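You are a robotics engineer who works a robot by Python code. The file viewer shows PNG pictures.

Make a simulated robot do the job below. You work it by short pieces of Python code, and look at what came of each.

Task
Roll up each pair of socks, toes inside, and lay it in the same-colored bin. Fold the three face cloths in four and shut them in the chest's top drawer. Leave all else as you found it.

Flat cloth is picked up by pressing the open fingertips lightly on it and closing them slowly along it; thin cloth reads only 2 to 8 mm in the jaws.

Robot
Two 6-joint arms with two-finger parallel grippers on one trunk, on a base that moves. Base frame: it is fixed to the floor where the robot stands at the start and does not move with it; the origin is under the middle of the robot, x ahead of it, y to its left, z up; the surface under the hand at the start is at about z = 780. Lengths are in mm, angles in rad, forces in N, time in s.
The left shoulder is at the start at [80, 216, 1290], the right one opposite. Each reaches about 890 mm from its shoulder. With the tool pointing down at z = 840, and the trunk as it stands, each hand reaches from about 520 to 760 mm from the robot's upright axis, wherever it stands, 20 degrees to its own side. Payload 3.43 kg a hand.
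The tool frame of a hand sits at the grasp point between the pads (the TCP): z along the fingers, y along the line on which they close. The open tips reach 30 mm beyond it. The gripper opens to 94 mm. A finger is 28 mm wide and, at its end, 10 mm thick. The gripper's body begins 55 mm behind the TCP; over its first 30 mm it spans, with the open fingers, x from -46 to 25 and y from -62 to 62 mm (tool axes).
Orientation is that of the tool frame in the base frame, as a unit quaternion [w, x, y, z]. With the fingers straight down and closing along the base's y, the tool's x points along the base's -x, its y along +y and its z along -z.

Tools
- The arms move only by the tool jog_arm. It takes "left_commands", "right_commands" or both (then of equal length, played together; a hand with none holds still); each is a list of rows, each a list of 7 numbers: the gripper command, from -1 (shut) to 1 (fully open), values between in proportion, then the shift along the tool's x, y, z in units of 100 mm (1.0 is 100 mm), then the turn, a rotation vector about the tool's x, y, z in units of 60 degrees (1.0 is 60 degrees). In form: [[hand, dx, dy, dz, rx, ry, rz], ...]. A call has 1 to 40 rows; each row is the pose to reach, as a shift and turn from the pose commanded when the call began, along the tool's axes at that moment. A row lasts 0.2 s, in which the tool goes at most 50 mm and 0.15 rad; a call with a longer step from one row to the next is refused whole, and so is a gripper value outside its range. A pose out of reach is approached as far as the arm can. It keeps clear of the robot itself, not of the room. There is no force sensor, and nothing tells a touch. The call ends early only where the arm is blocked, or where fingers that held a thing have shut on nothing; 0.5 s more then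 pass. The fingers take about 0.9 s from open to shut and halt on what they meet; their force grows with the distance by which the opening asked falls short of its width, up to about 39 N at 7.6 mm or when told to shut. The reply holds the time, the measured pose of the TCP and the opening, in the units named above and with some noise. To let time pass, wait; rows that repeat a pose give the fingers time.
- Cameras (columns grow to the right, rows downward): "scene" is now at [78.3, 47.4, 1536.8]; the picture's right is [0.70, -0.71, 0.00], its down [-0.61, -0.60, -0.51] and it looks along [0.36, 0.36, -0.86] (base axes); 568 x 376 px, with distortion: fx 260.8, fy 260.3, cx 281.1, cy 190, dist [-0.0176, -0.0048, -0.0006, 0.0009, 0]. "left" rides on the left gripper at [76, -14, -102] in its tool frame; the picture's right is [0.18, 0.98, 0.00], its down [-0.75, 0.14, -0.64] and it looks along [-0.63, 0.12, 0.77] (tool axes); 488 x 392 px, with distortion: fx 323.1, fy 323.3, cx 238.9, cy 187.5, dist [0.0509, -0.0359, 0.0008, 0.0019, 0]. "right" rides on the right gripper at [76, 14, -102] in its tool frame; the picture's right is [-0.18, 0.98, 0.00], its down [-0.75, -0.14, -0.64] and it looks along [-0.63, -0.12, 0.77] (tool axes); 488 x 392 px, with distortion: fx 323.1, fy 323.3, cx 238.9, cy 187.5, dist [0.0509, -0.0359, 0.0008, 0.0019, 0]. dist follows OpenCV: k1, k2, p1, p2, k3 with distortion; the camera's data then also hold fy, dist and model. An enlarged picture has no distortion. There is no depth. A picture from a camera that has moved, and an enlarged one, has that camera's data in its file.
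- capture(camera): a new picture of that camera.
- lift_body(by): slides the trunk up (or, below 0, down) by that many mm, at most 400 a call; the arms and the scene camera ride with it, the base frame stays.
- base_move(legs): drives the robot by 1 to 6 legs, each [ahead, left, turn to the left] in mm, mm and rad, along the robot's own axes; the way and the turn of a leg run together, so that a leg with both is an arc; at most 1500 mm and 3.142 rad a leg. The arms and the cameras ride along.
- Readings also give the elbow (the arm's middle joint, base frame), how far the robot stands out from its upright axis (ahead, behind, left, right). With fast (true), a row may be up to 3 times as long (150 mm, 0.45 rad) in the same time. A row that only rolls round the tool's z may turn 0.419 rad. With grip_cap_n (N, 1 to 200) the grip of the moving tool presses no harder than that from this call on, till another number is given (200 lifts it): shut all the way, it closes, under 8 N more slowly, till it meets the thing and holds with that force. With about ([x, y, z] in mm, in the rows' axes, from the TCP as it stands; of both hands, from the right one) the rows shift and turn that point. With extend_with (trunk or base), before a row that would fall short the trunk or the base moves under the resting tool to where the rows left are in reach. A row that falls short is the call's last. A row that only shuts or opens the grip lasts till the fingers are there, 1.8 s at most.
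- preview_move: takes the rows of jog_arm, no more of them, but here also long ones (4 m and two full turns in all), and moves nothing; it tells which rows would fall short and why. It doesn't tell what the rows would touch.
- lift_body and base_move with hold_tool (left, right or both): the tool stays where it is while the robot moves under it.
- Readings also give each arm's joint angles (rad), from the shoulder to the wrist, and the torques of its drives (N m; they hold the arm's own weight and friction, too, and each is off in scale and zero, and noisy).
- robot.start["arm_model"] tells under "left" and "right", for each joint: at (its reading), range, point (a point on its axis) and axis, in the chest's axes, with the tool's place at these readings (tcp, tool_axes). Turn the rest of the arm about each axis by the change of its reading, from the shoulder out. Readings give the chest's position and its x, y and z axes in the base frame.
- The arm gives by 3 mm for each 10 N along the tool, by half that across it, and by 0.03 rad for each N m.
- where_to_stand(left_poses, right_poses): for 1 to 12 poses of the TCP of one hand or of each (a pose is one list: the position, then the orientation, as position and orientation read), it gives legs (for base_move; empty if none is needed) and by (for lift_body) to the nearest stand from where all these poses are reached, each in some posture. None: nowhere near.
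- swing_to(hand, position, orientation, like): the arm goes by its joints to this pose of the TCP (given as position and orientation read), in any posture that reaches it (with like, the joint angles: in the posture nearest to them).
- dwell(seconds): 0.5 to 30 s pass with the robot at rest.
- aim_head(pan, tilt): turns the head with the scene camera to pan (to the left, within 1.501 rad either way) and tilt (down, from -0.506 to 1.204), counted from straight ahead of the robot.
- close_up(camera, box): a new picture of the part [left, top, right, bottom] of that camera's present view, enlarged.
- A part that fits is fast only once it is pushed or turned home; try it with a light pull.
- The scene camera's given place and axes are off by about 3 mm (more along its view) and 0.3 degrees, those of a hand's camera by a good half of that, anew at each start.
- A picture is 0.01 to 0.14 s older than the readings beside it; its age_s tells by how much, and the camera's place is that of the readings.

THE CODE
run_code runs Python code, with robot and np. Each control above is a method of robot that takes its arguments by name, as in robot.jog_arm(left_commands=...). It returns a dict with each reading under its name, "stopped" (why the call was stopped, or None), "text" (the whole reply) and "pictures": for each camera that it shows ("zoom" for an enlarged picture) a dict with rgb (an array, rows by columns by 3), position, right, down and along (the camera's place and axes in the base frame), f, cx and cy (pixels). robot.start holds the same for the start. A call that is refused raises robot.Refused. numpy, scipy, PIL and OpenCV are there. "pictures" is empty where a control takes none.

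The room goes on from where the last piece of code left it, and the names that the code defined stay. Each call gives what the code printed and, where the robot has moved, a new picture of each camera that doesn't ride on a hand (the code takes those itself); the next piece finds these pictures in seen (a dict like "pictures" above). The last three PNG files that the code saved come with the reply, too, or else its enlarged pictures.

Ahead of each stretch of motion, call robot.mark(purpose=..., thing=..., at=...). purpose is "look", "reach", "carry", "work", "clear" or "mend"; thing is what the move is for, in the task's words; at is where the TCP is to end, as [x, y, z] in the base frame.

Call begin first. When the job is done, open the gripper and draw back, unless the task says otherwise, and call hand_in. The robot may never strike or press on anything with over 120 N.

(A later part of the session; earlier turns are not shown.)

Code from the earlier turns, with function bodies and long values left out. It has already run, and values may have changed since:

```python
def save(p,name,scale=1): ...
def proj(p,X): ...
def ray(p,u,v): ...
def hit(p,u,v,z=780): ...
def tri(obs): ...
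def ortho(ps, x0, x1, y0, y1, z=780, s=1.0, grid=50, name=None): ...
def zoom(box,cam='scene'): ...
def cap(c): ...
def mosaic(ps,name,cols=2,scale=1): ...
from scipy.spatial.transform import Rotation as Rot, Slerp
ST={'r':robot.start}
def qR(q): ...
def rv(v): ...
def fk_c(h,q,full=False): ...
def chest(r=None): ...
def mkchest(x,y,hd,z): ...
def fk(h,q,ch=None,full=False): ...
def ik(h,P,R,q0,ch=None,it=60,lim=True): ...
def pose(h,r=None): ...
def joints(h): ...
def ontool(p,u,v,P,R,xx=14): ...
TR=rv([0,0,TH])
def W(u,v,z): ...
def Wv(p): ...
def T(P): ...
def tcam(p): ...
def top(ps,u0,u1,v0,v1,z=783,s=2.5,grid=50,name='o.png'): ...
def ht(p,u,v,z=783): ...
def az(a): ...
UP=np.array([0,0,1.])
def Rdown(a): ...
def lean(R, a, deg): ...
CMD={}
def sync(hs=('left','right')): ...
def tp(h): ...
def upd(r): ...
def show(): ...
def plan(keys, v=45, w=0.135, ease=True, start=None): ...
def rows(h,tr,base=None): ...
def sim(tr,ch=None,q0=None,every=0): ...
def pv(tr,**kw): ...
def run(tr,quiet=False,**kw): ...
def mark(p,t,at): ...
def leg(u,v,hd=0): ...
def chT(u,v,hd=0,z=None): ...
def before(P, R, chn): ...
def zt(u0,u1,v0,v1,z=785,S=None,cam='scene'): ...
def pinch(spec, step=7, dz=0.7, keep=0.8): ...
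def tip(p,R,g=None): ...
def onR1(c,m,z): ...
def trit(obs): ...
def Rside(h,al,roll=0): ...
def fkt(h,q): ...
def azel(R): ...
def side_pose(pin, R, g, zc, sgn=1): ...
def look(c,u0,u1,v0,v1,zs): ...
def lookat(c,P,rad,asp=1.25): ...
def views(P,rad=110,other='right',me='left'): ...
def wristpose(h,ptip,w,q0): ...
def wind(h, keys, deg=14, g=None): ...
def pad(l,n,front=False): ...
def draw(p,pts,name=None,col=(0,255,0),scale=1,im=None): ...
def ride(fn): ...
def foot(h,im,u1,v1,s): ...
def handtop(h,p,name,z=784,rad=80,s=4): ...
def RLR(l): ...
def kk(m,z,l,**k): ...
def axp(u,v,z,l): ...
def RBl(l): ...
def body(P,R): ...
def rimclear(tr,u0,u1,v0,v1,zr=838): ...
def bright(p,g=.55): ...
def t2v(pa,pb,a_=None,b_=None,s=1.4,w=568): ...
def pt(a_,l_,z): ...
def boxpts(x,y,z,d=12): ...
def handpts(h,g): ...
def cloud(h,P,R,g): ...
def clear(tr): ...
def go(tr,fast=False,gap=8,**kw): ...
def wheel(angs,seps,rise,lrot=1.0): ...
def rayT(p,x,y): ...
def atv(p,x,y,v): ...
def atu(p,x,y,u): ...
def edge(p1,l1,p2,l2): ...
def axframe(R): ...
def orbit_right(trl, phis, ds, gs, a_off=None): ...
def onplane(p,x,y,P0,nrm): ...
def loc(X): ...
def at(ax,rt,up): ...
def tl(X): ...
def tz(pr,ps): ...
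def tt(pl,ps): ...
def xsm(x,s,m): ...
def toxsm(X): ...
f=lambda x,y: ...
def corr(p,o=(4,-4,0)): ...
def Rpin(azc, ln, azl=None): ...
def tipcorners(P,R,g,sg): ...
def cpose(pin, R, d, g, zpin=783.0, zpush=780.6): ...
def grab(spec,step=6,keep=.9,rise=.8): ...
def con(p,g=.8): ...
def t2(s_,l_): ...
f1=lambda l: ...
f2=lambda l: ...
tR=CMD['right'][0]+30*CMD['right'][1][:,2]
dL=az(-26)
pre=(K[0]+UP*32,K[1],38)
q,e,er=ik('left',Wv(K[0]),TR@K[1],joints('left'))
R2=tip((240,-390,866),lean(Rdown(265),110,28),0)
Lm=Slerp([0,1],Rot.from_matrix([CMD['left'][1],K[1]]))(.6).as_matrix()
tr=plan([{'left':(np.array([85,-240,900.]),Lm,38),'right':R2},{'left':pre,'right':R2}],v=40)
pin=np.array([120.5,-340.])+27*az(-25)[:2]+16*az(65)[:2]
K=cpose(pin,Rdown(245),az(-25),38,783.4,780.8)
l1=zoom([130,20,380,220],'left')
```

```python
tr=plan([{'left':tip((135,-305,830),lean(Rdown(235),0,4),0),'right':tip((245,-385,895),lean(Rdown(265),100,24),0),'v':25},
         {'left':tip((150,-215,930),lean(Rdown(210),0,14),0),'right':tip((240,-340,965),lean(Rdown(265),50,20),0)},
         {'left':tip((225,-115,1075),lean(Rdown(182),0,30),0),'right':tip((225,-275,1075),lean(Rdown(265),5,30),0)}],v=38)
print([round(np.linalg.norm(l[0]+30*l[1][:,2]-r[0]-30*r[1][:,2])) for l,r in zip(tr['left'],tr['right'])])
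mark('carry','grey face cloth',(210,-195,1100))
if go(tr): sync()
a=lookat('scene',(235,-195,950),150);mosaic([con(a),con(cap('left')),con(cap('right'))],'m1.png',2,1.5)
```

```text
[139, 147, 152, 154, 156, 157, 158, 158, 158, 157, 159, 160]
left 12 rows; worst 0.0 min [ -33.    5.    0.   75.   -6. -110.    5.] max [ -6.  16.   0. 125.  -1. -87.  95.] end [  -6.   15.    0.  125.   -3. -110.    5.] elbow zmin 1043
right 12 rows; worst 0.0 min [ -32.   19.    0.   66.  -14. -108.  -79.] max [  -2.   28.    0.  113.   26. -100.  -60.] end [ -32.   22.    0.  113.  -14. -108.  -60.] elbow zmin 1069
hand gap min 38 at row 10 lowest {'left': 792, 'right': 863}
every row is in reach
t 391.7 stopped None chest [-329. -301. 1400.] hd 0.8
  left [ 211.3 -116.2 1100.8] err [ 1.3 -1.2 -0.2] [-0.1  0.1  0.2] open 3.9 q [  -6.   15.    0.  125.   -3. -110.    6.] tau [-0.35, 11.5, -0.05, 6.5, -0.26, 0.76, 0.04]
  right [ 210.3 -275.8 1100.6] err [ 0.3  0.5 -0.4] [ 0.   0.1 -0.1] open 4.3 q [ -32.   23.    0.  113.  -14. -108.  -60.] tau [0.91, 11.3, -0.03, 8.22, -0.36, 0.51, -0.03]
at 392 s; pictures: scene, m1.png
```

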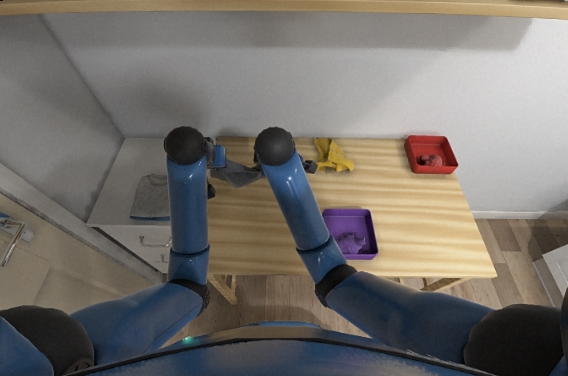

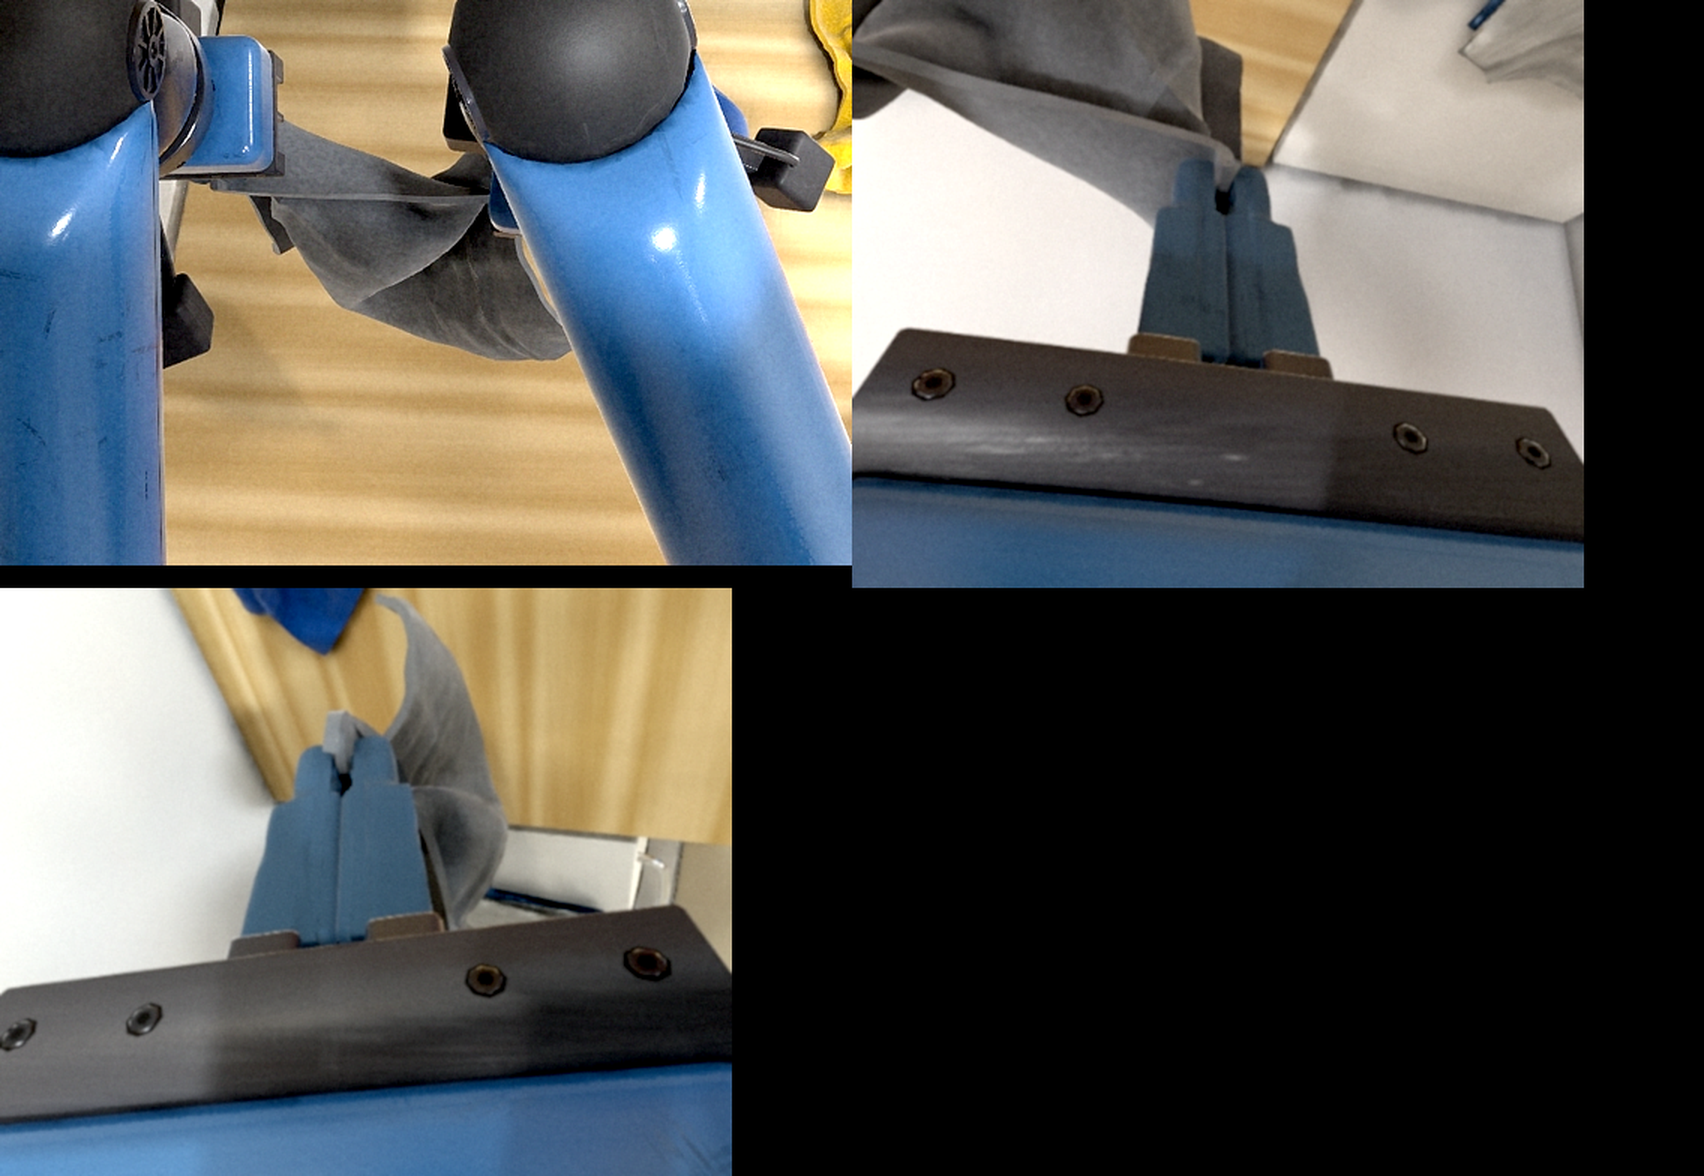

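```python
def tens():
    r=ST['r'];return (r['left_joint torques'][0]+r['right_joint torques'][0])/1.15
def widen(d):
    run({'left':[(CMD['left'][0]+np.array([0,d/2*f,0]),CMD['left'][1],0) for f in (.5,1)],'right':[(CMD['right'][0]-np.array([0,d/2*f,0]),CMD['right'][1],0) for f in (.5,1)]},quiet=True)
    s_=np.linalg.norm(CMD['left'][0]+30*CMD['left'][1][:,2]-CMD['right'][0]-30*CMD['right'][1][:,2]);print('span',round(s_),'pull',round(tens(),1));return tens()
for i in range(4):
    if widen(16)>2.2:break
a=lookat('scene',(235,-195,950),150);mosaic([con(a),con(cap('left')),con(cap('right'))],'m1.png',2,1.5)
```

```text
span 174 pull 3.0
at 396 s; pictures: scene, m1.png
```

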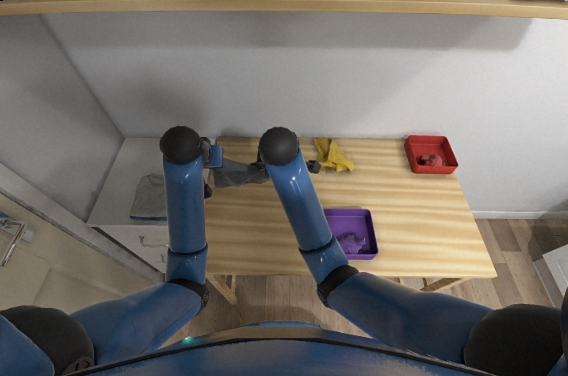

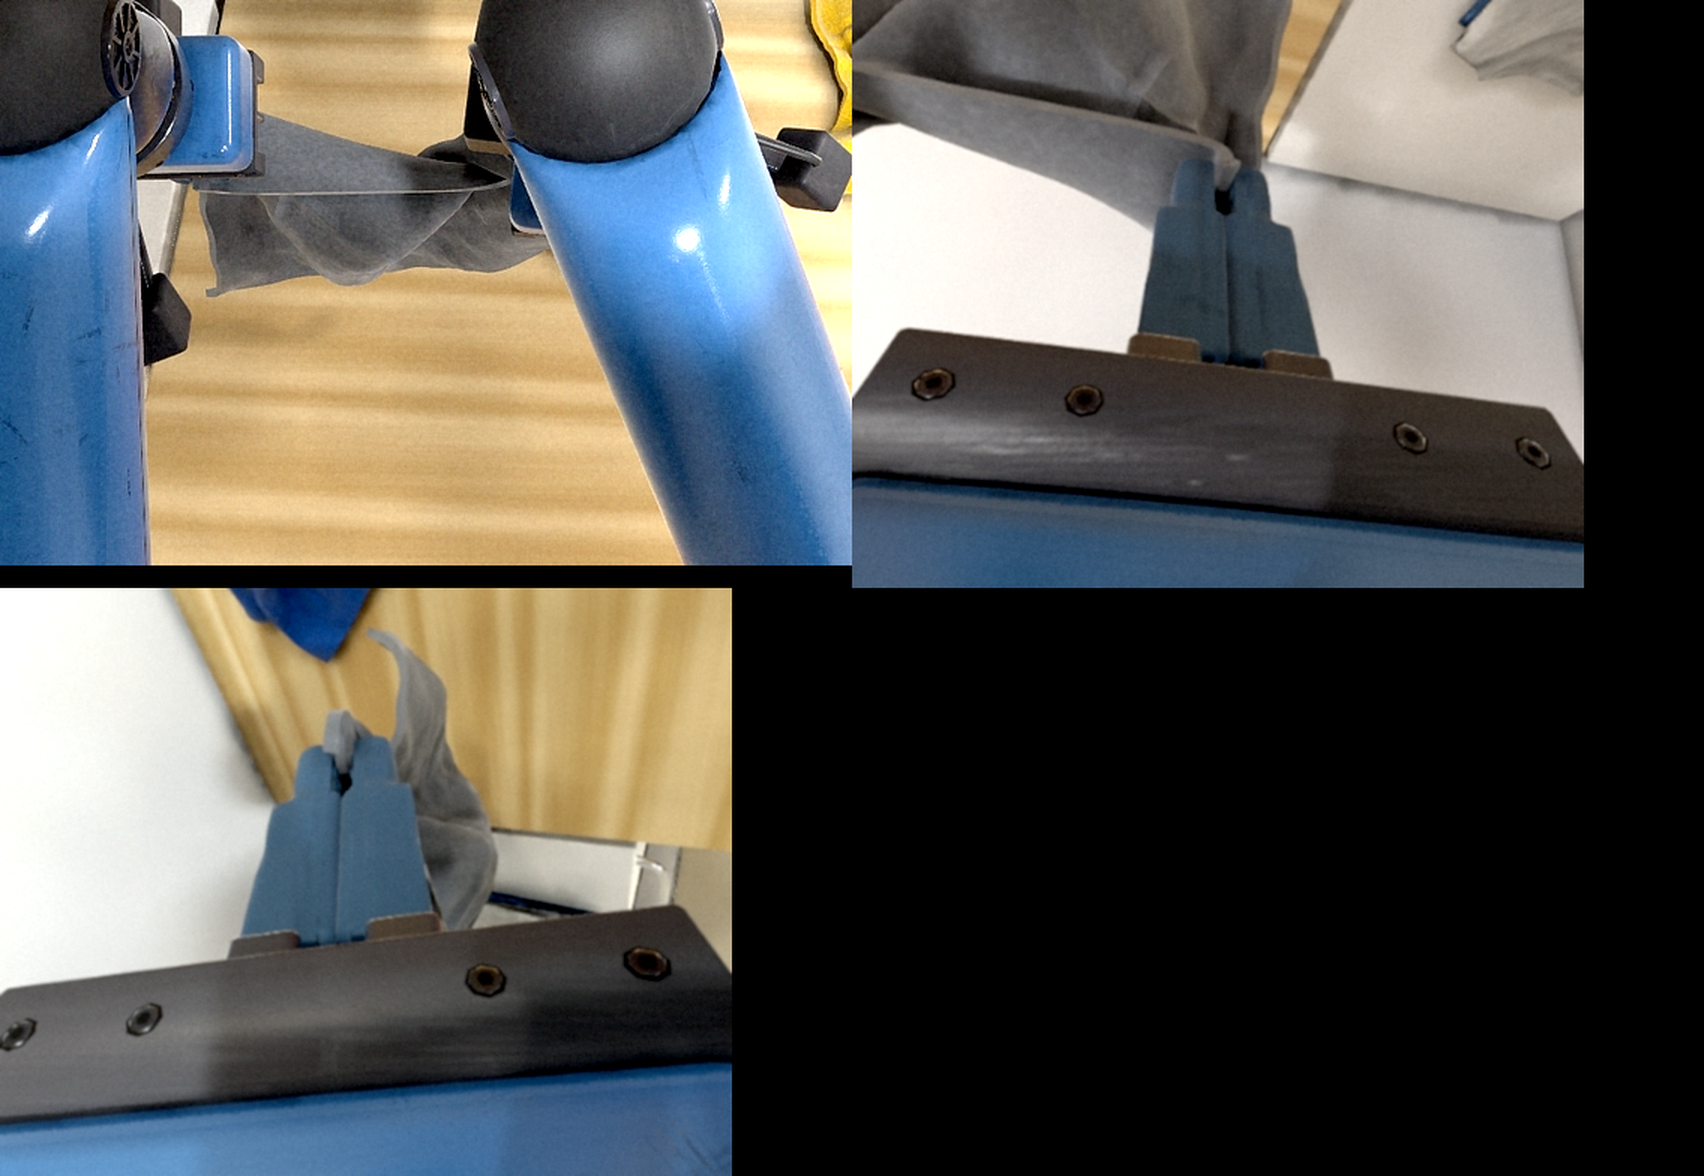

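```python
def two(u,z,vc,span,ln,azl=182,azr=265,du=0):
    return {'left':tip((u+du,vc+span/2,z),lean(Rdown(azl),0,ln),0),'right':tip((u-du,vc-span/2,z),lean(Rdown(azr),0,ln),0)}
vc=-196
tr=plan([two(300,1045,vc,171,28),two(285,985,vc,171,24),two(195,900,vc,171,16),dict(two(105,835,vc,171,10),v=30)],v=36)
mark('work','grey face cloth',(100,vc,865))
go(tr)
S=cap('scene');g1=zt(60,370,-370,-30,z=[782,800],S=S);mosaic([con(g1),con(cap('left')),con(cap('right'))],'m1.png',2,1.5)
top([corr(con(g1))],60,370,-370,-30,z=785,s=3,grid=20)
```

```text
left 12 rows; worst 0.0 min [  -6.   -6.    0.  102.   -2. -108.    5.] max [ -4.  22.   0. 119.  -1. -92.   7.] end [ -6.  -6.   0. 108.  -1. -92.   7.] elbow zmin 1036
right 12 rows; worst 0.0 min [ -36.    5.    0.   90.  -13. -106.  -62.] max [-27.  30.   0. 108.  -6. -93. -49.] end [-36.   5.   0.  96.  -6. -93. -49.] elbow zmin 1043
hand gap min 45 at row 2 lowest {'left': 832, 'right': 833}
every row is in reach
t 399.6 stopped None chest [-329.2 -300.9 1400. ] hd 0.8
  left [  99.4 -109.8  864.8] err [-0.4  0.7  0.3] [ 0.4 -0.  -0.2] open 3.9 q [ -6.  -6.   0. 108.  -1. -92.   6.] tau [0.03, 6.96, 0.07, 7.64, -0.16, 0.16, 0.0]
  right [ 100.2 -282.3  864.8] err [ 0.4 -0.8  0.3] [ 0.  -0.2  0.4] open 4.3 q [-36.   5.   0.  96.  -6. -93. -49.] tau [0.51, 7.95, -0.15, 9.1, -0.15, -0.07, 0.01]
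at 400 s; pictures: scene, m1.png, o.png
```

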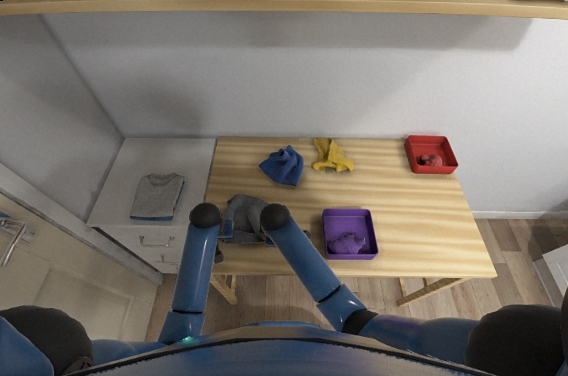

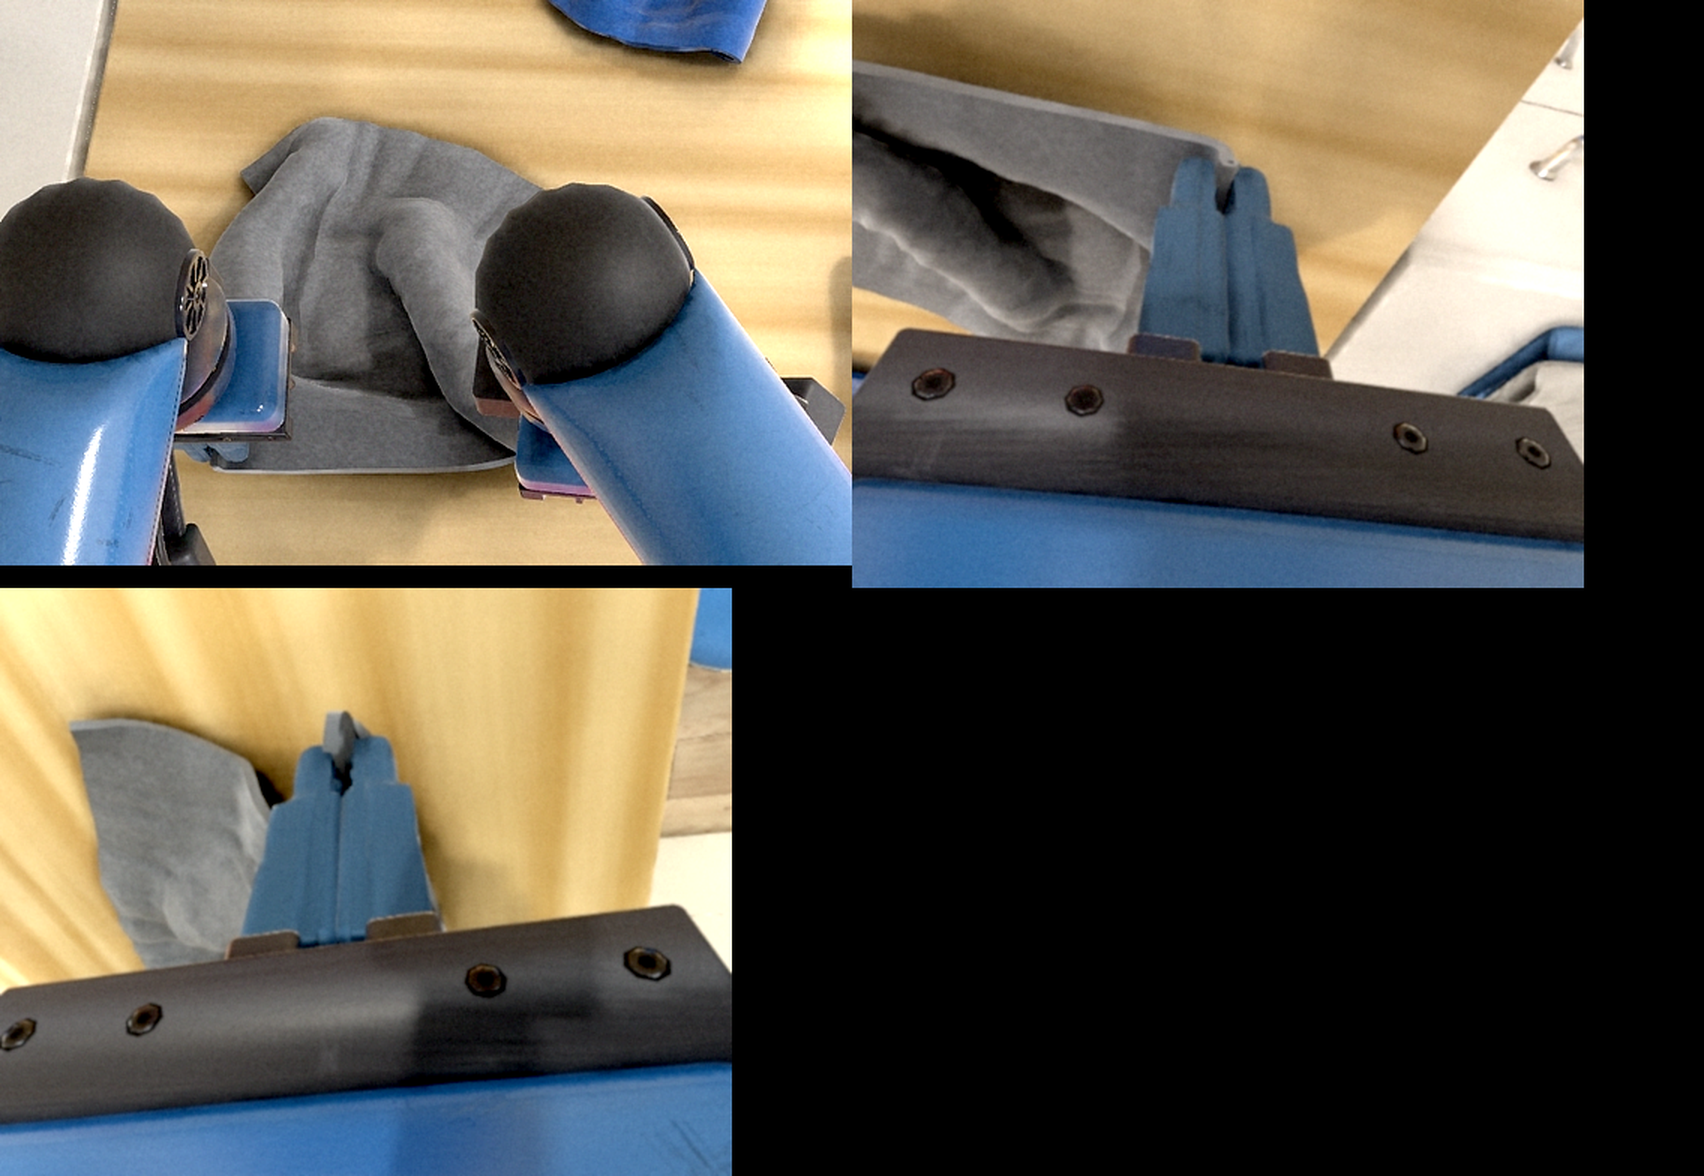

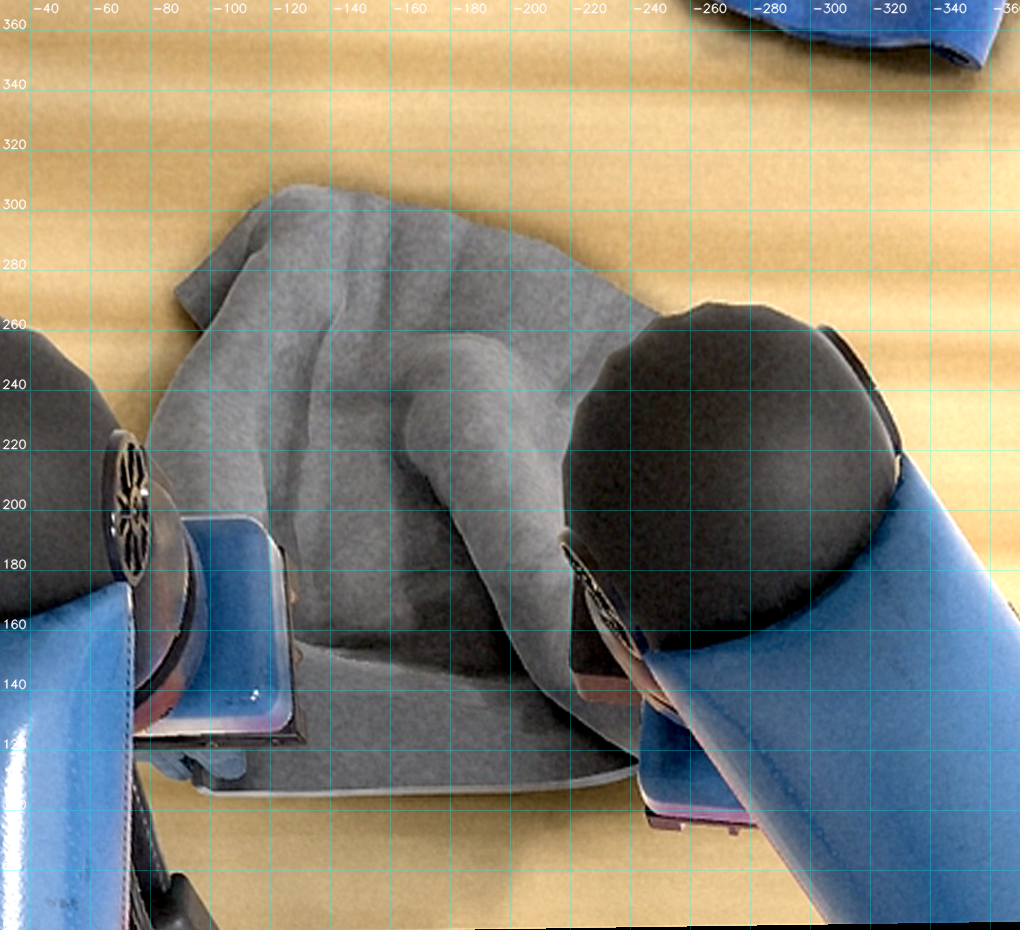

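```python
tr=plan([two(72,803,vc,171,6),two(58,790,vc,171,4)],v=20)
go(tr)
PR,RR=CMD['right'];PL,RL=CMD['left']
tr=plan([{'right':(PR+UP*2,RR,26),'n':3},{'right':(PR+np.array([-8,-12,40]),RR,36),'v':25},{'right':(np.array([70,-365,915.]),Rpin(215,8,0),38)}])
mark('clear','grey face cloth',tr['right'][-1][0]);go(tr);sync(['right'])
S=cap('scene');g1=zt(10,330,-370,-30,z=[782,800],S=S);mosaic([con(cap('left')),con(cap('right'))],'m1.png',2,1.5)
top([corr(con(g1))],10,330,-370,-30,z=785,s=3,grid=20)
```

```text
left 5 rows; worst 0.0 min [ -6. -10.   0. 104.  -1. -92.   7.] max [ -6.  -6.   0. 108.  -0. -90.   7.] end [ -6. -10.   0. 104.  -0. -90.   7.] elbow zmin 1036
right 5 rows; worst 0.0 min [-38.   2.   0.  92.  -6. -93. -48.] max [-36.   5.   0.  95.  -3. -91. -46.] end [-38.   2.   0.  92.  -3. -91. -46.] elbow zmin 1039
hand gap min 45 at row 1 lowest {'left': 789, 'right': 789}
every row is in reach
t 401.1 stopped None chest [-329.5 -300.9 1400. ] hd 0.8
  left [  55.3 -109.   820.1] err [-0.6  1.5  0.2] [ 0.3 -0.  -0.1] open 3.9 q [ -6. -10.   0. 104.  -1. -91.   7.] tau [-0.01, 5.74, 0.07, 7.31, -0.08, 0.02, 0.02]
  right [  56.  -282.3  820.2] err [ 0.1 -0.8  0.3] [ 0.1 -0.3  0.1] open 4.3 q [-38.   2.   0.  92.  -3. -91. -46.] tau [0.33, 6.32, 0.12, 8.62, 0.11, -0.26, -0.02]
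right 13 rows; worst 0.0 min [ -38.   -3.    0.   92.   -4. -105.  -47.] max [-27.   2.   0. 115.  -3. -91.  -9.] end [ -27.   -3.    0.  115.   -4. -104.   -9.] elbow zmin 1036
hand gap min 45 at row 1 lowest {'right': 789}
every row is in reach
t 404.9 stopped None chest [-329.2 -300.8 1400. ] hd 0.8
  left [  55.7 -108.8  820.2] err [-0.2  1.7  0.3] [ 0.3 -0.  -0.1] open 3.9 q [ -6. -10.   0. 104.  -1. -91.   7.] tau [-0.18, 5.46, 0.01, 7.41, -0.08, 0.1, 0.01]
  right [  70.1 -365.9  914.8] err [ 0.1 -0.9 -0.2] [-0.1  0.1 -0.1] open 36.7 q [ -27.   -3.    0.  115.   -4. -105.   -9.] tau [-0.8, 5.98, 0.01, 9.29, -0.2, 0.07, 0.0]
at 405 s; pictures: scene, m1.png, o.png
```

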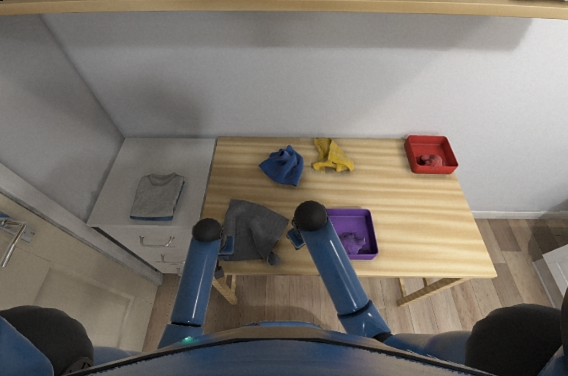

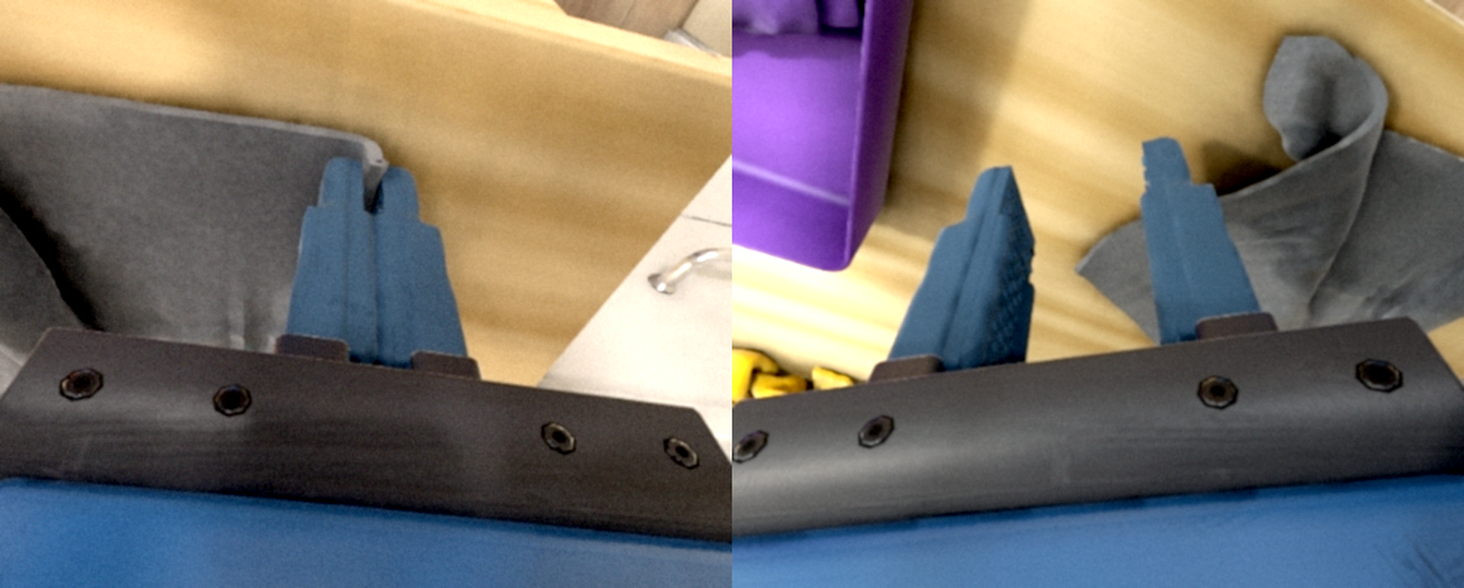

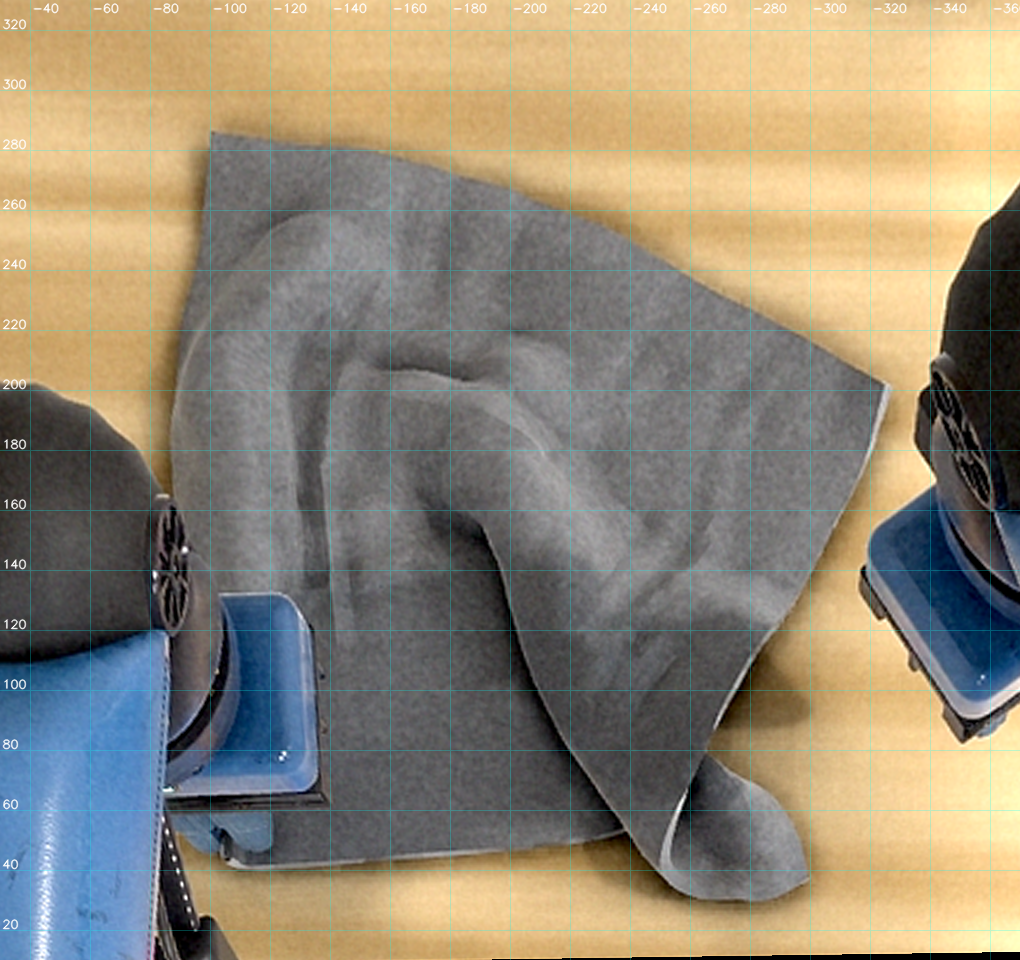

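```python
show()
```

```text
t 404.9 stopped None chest [-329.2 -300.8 1400. ] hd 0.8
  left [  55.7 -108.8  820.2] err [-0.2  1.7  0.3] [ 0.3 -0.  -0.1] open 3.9 q [ -6. -10.   0. 104.  -1. -91.   7.] tau [-0.18, 5.46, 0.01, 7.41, -0.08, 0.1, 0.01]
  right [  70.1 -365.9  914.8] err [0. 0. 0.] [0. 0. 0.] open 36.7 q [ -27.   -3.    0.  115.   -4. -105.   -9.] tau [-0.8, 5.98, 0.01, 9.29, -0.2, 0.07, 0.0]
at 405 s; pictures: none, as the robot has not moved
```

```python
S=cap('scene');Z=zt(-20,620,-640,40,S=S);save(Z['rgb'],'a.png',1.5)
Z2=zt(-10,340,-400,0,S=S)
top([corr(Z2)],-10,340,-400,0,z=783,s=2.5,grid=50,name='o.png')
L=cap('left');Rr=cap('right');mosaic([L,Rr],'b.png',2,2)
```

```text
at 405 s; pictures: a.png, o.png, b.png
```

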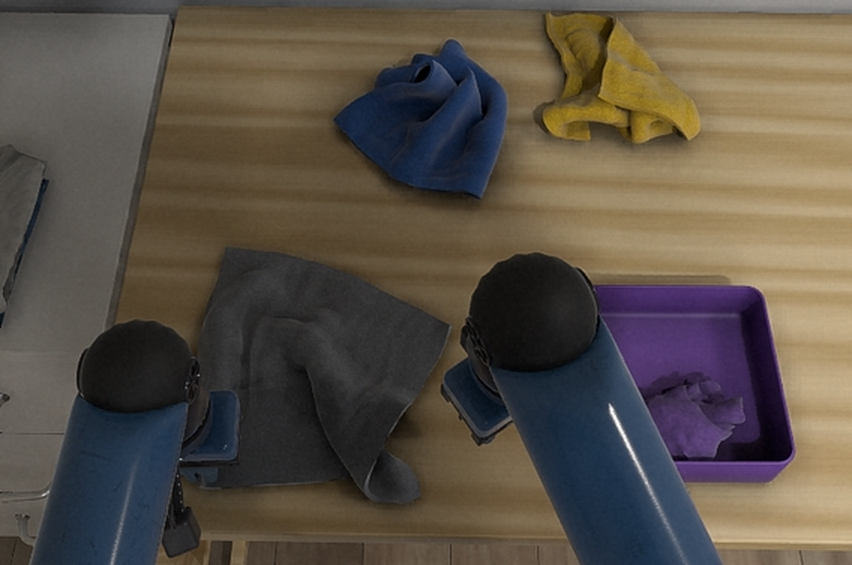

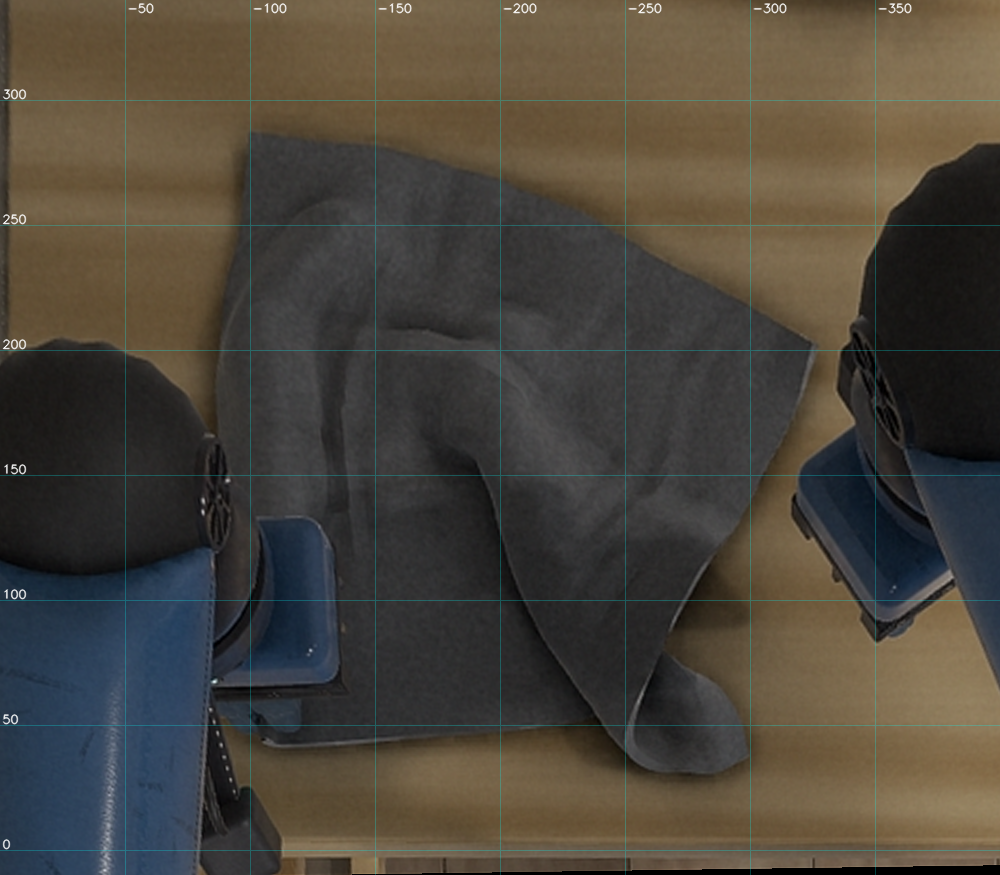

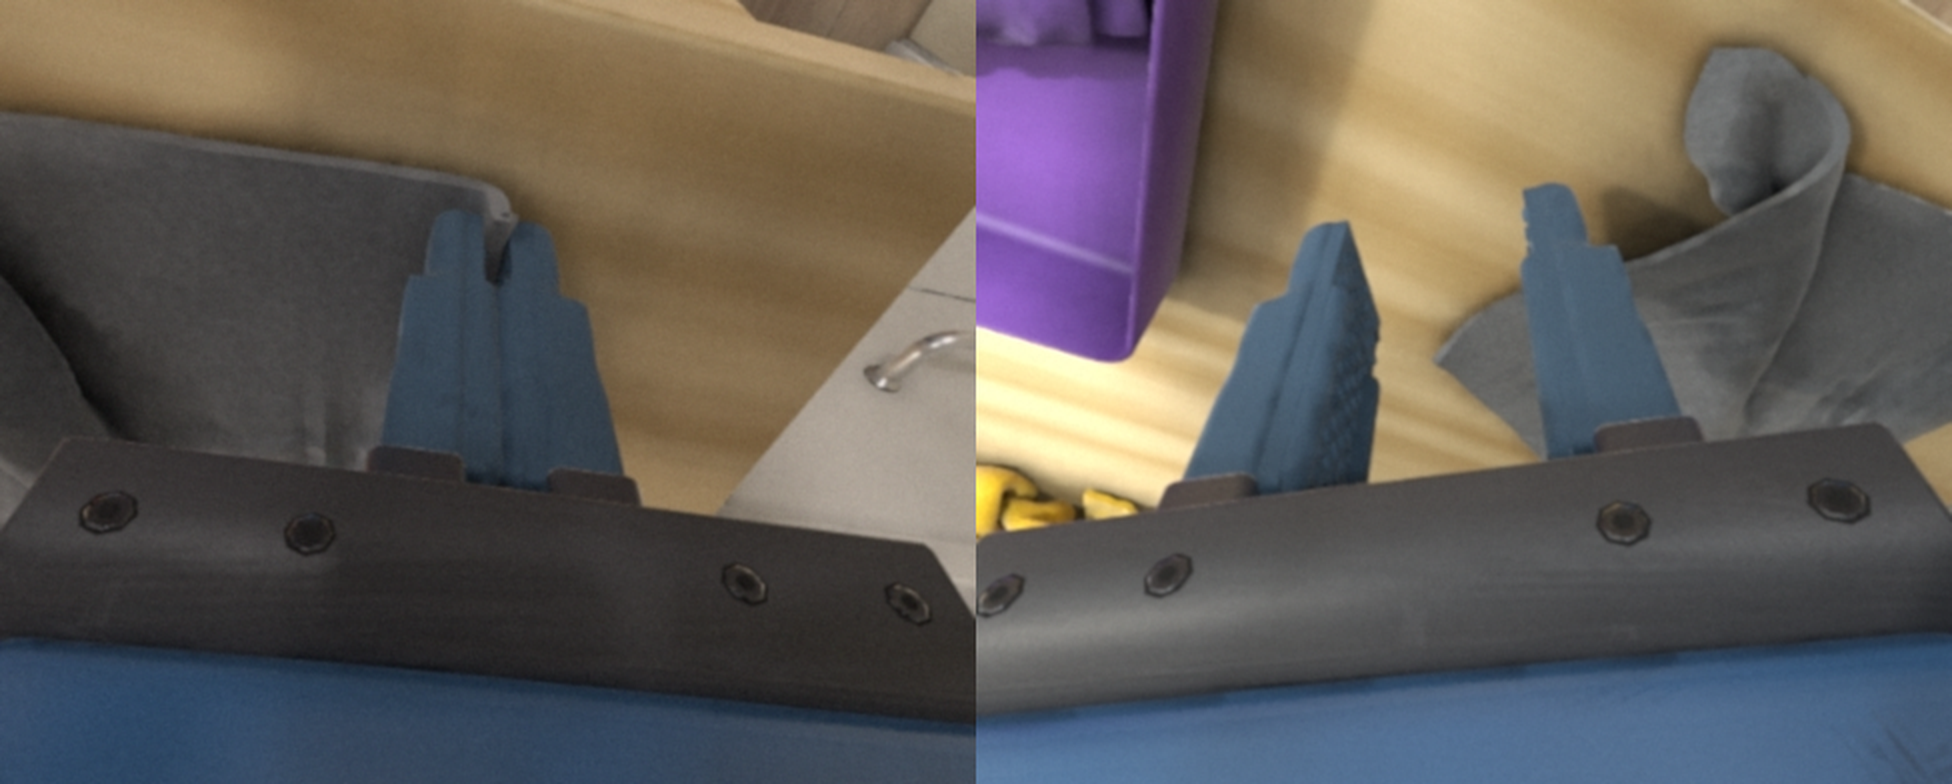

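```python
def cornerK(c,dn,da,camaz,g=38,inn=27,al=16,ln=0,lnaz=0,zpin=783.4,zpush=780.8):
    # c corner; dn azimuth of inward normal of the pushed edge; da azimuth along the edge from the corner
    pin=np.array(c,float)[:2]+inn*az(dn)[:2]+al*az(da)[:2]
    R=lean(Rdown(camaz),lnaz,ln) if ln else Rdown(camaz)
    return cpose(pin,R,az(dn),g,zpin,zpush)
def above(K,h=32): return (K[0]+UP*h,K[1],K[2])
KL=cornerK((286,-100),173,263,83);KR=cornerK((201,-326),151,61,241)
P,R=CMD['left']
keys=[{'left':(P+np.array([0,6,2]),R,24),'n':2},
      {'left':(P+np.array([10,10,45]),R,38),'right':(CMD['right'][0]+np.array([15,5,0]),CMD['right'][1],38)},
      {'left':(np.array([170,-108,880.]),Rdown(130),38),'right':(np.array([160,-330,890.]),Rdown(232),38)},
      {'left':above(KL),'right':above(KR)}]
tr=plan(keys);print(len(tr['left']))
mark('reach','grey face cloth, far corners',KL[0])
if go(tr):
    L=cap('left');Rr=cap('right')
    a=handtop('left',L,'a.png');b=handtop('right',Rr,'b.png')
    save(np.hstack([a,b]),'o.png')
```

```text
17
left 17 rows; worst 0.0 min [  -6.  -10.    0.   49.   -0. -103.  -94.] max [ -4.  34.   0. 110.   0. -87.   7.] end [ -4.  34.   0.  49.  -0. -87. -94.] elbow zmin 1036
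right 17 rows; worst 0.0 min [ -27.   -3.    0.   65.   -4. -105.  -38.] max [-22.  25.   0. 115.   3. -92.  -9.] end [-22.  25.   0.  65.   3. -92. -38.] elbow zmin 1036
hand gap min 73 at row 10 lowest {'left': 789, 'right': 812}
every row is in reach
t 408.7 stopped None chest [-329.2 -300.9 1400. ] hd 0.8
  left [ 278.1 -114.4  843.8] err [-0.   0.8 -0.2] [ 0.1  0.2 -0.3] open 37.8 q [ -4.  34.   0.  49.  -0. -87. -94.] tau [0.21, 17.59, 0.03, 7.46, -0.16, 0.05, 0.11]
  right [ 203.  -308.6  845. ] err [-0.5  0.5  1. ] [-0.1 -0.5  0.1] open 36.7 q [-23.  25.   0.  66.   3. -92. -37.] tau [-0.19, 12.31, -0.19, 9.93, 0.0, -0.07, 0.13]
at 409 s; pictures: scene, a.png, b.png, o.png
```

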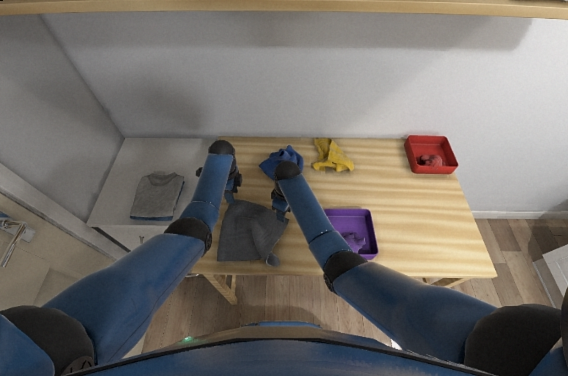

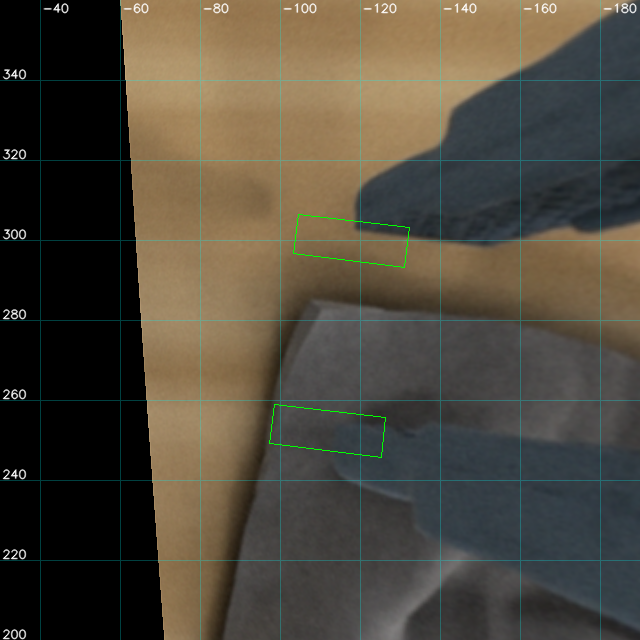

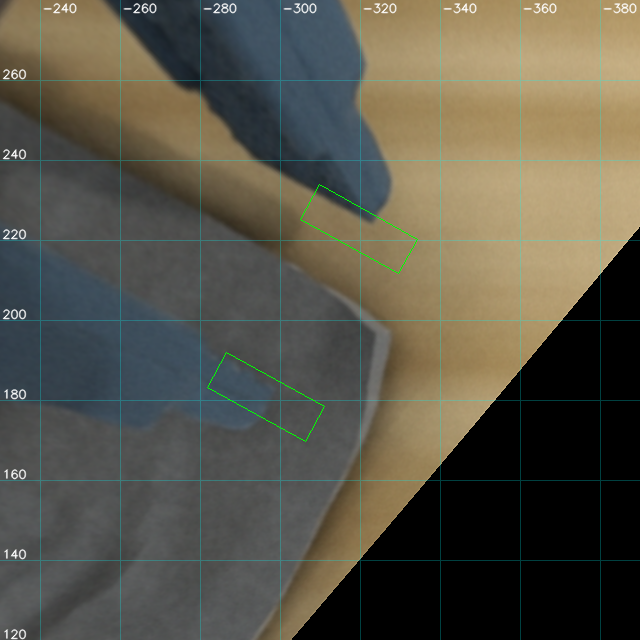

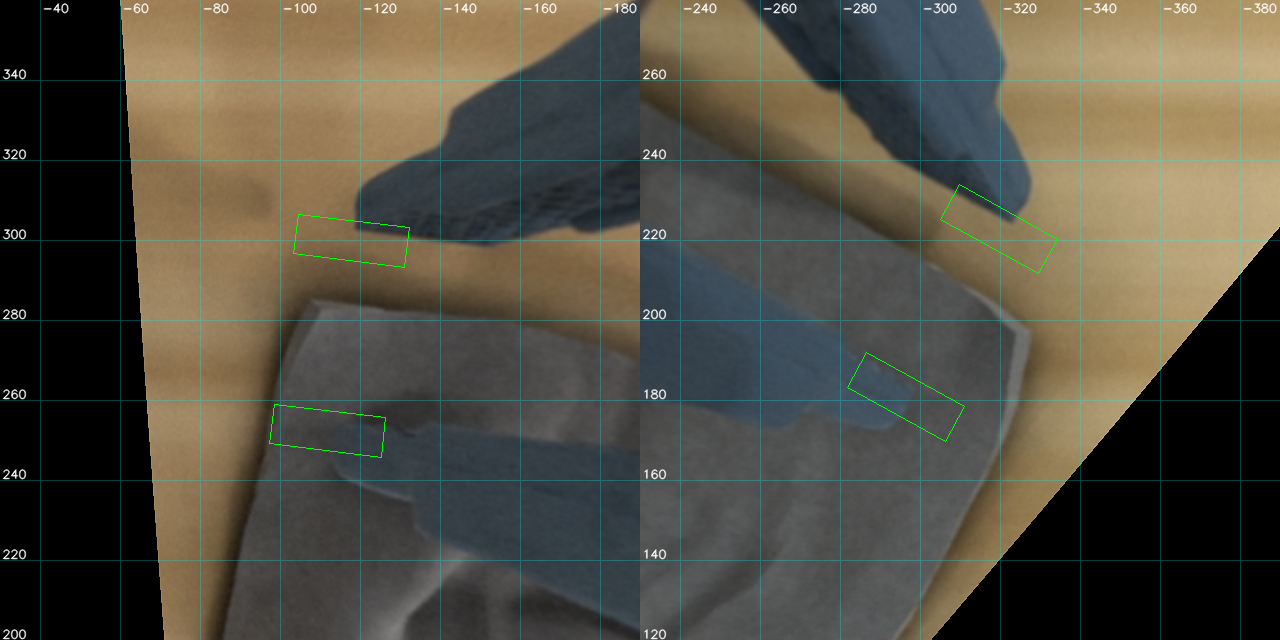

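```python
KL=cornerK((284,-106),173,263,83);KR=cornerK((197.5,-325.5),151,61,241)
tr=plan([{'left':above(KL,10),'right':above(KR,10),'v':22},{'left':KL,'right':KR,'v':10}])
mark('reach','grey face cloth, far corners',KL[0])
run(tr,quiet=True,grip_cap_n=200)
run(grab({'left':az(173),'right':az(151)},rise=1.2))
L=cap('left');Rr=cap('right');mosaic([L,Rr],'b.png',2,2)
```

```text
t 412.2 stopped None chest [-329.2 -300.9 1400. ] hd 0.8
  left [ 262.4 -118.9  814.4] err [0.2 0.6 0.2] [ 0.2  0.  -0.1] open 6.2 q [ -5.  32.   0.  47.  -0. -83. -93.] tau [-0.11, 17.06, 0.03, 6.3, -0.09, -0.1, 0.06]
  right [ 188.1 -301.7  814.9] err [0.2 0.1 0.7] [-0.1 -0.5  0.1] open 4.3 q [-24.  23.   0.  62.   3. -87. -36.] tau [0.02, 12.27, -0.09, 8.9, 0.08, -0.13, 0.03]
at 412 s; pictures: scene, b.png
```

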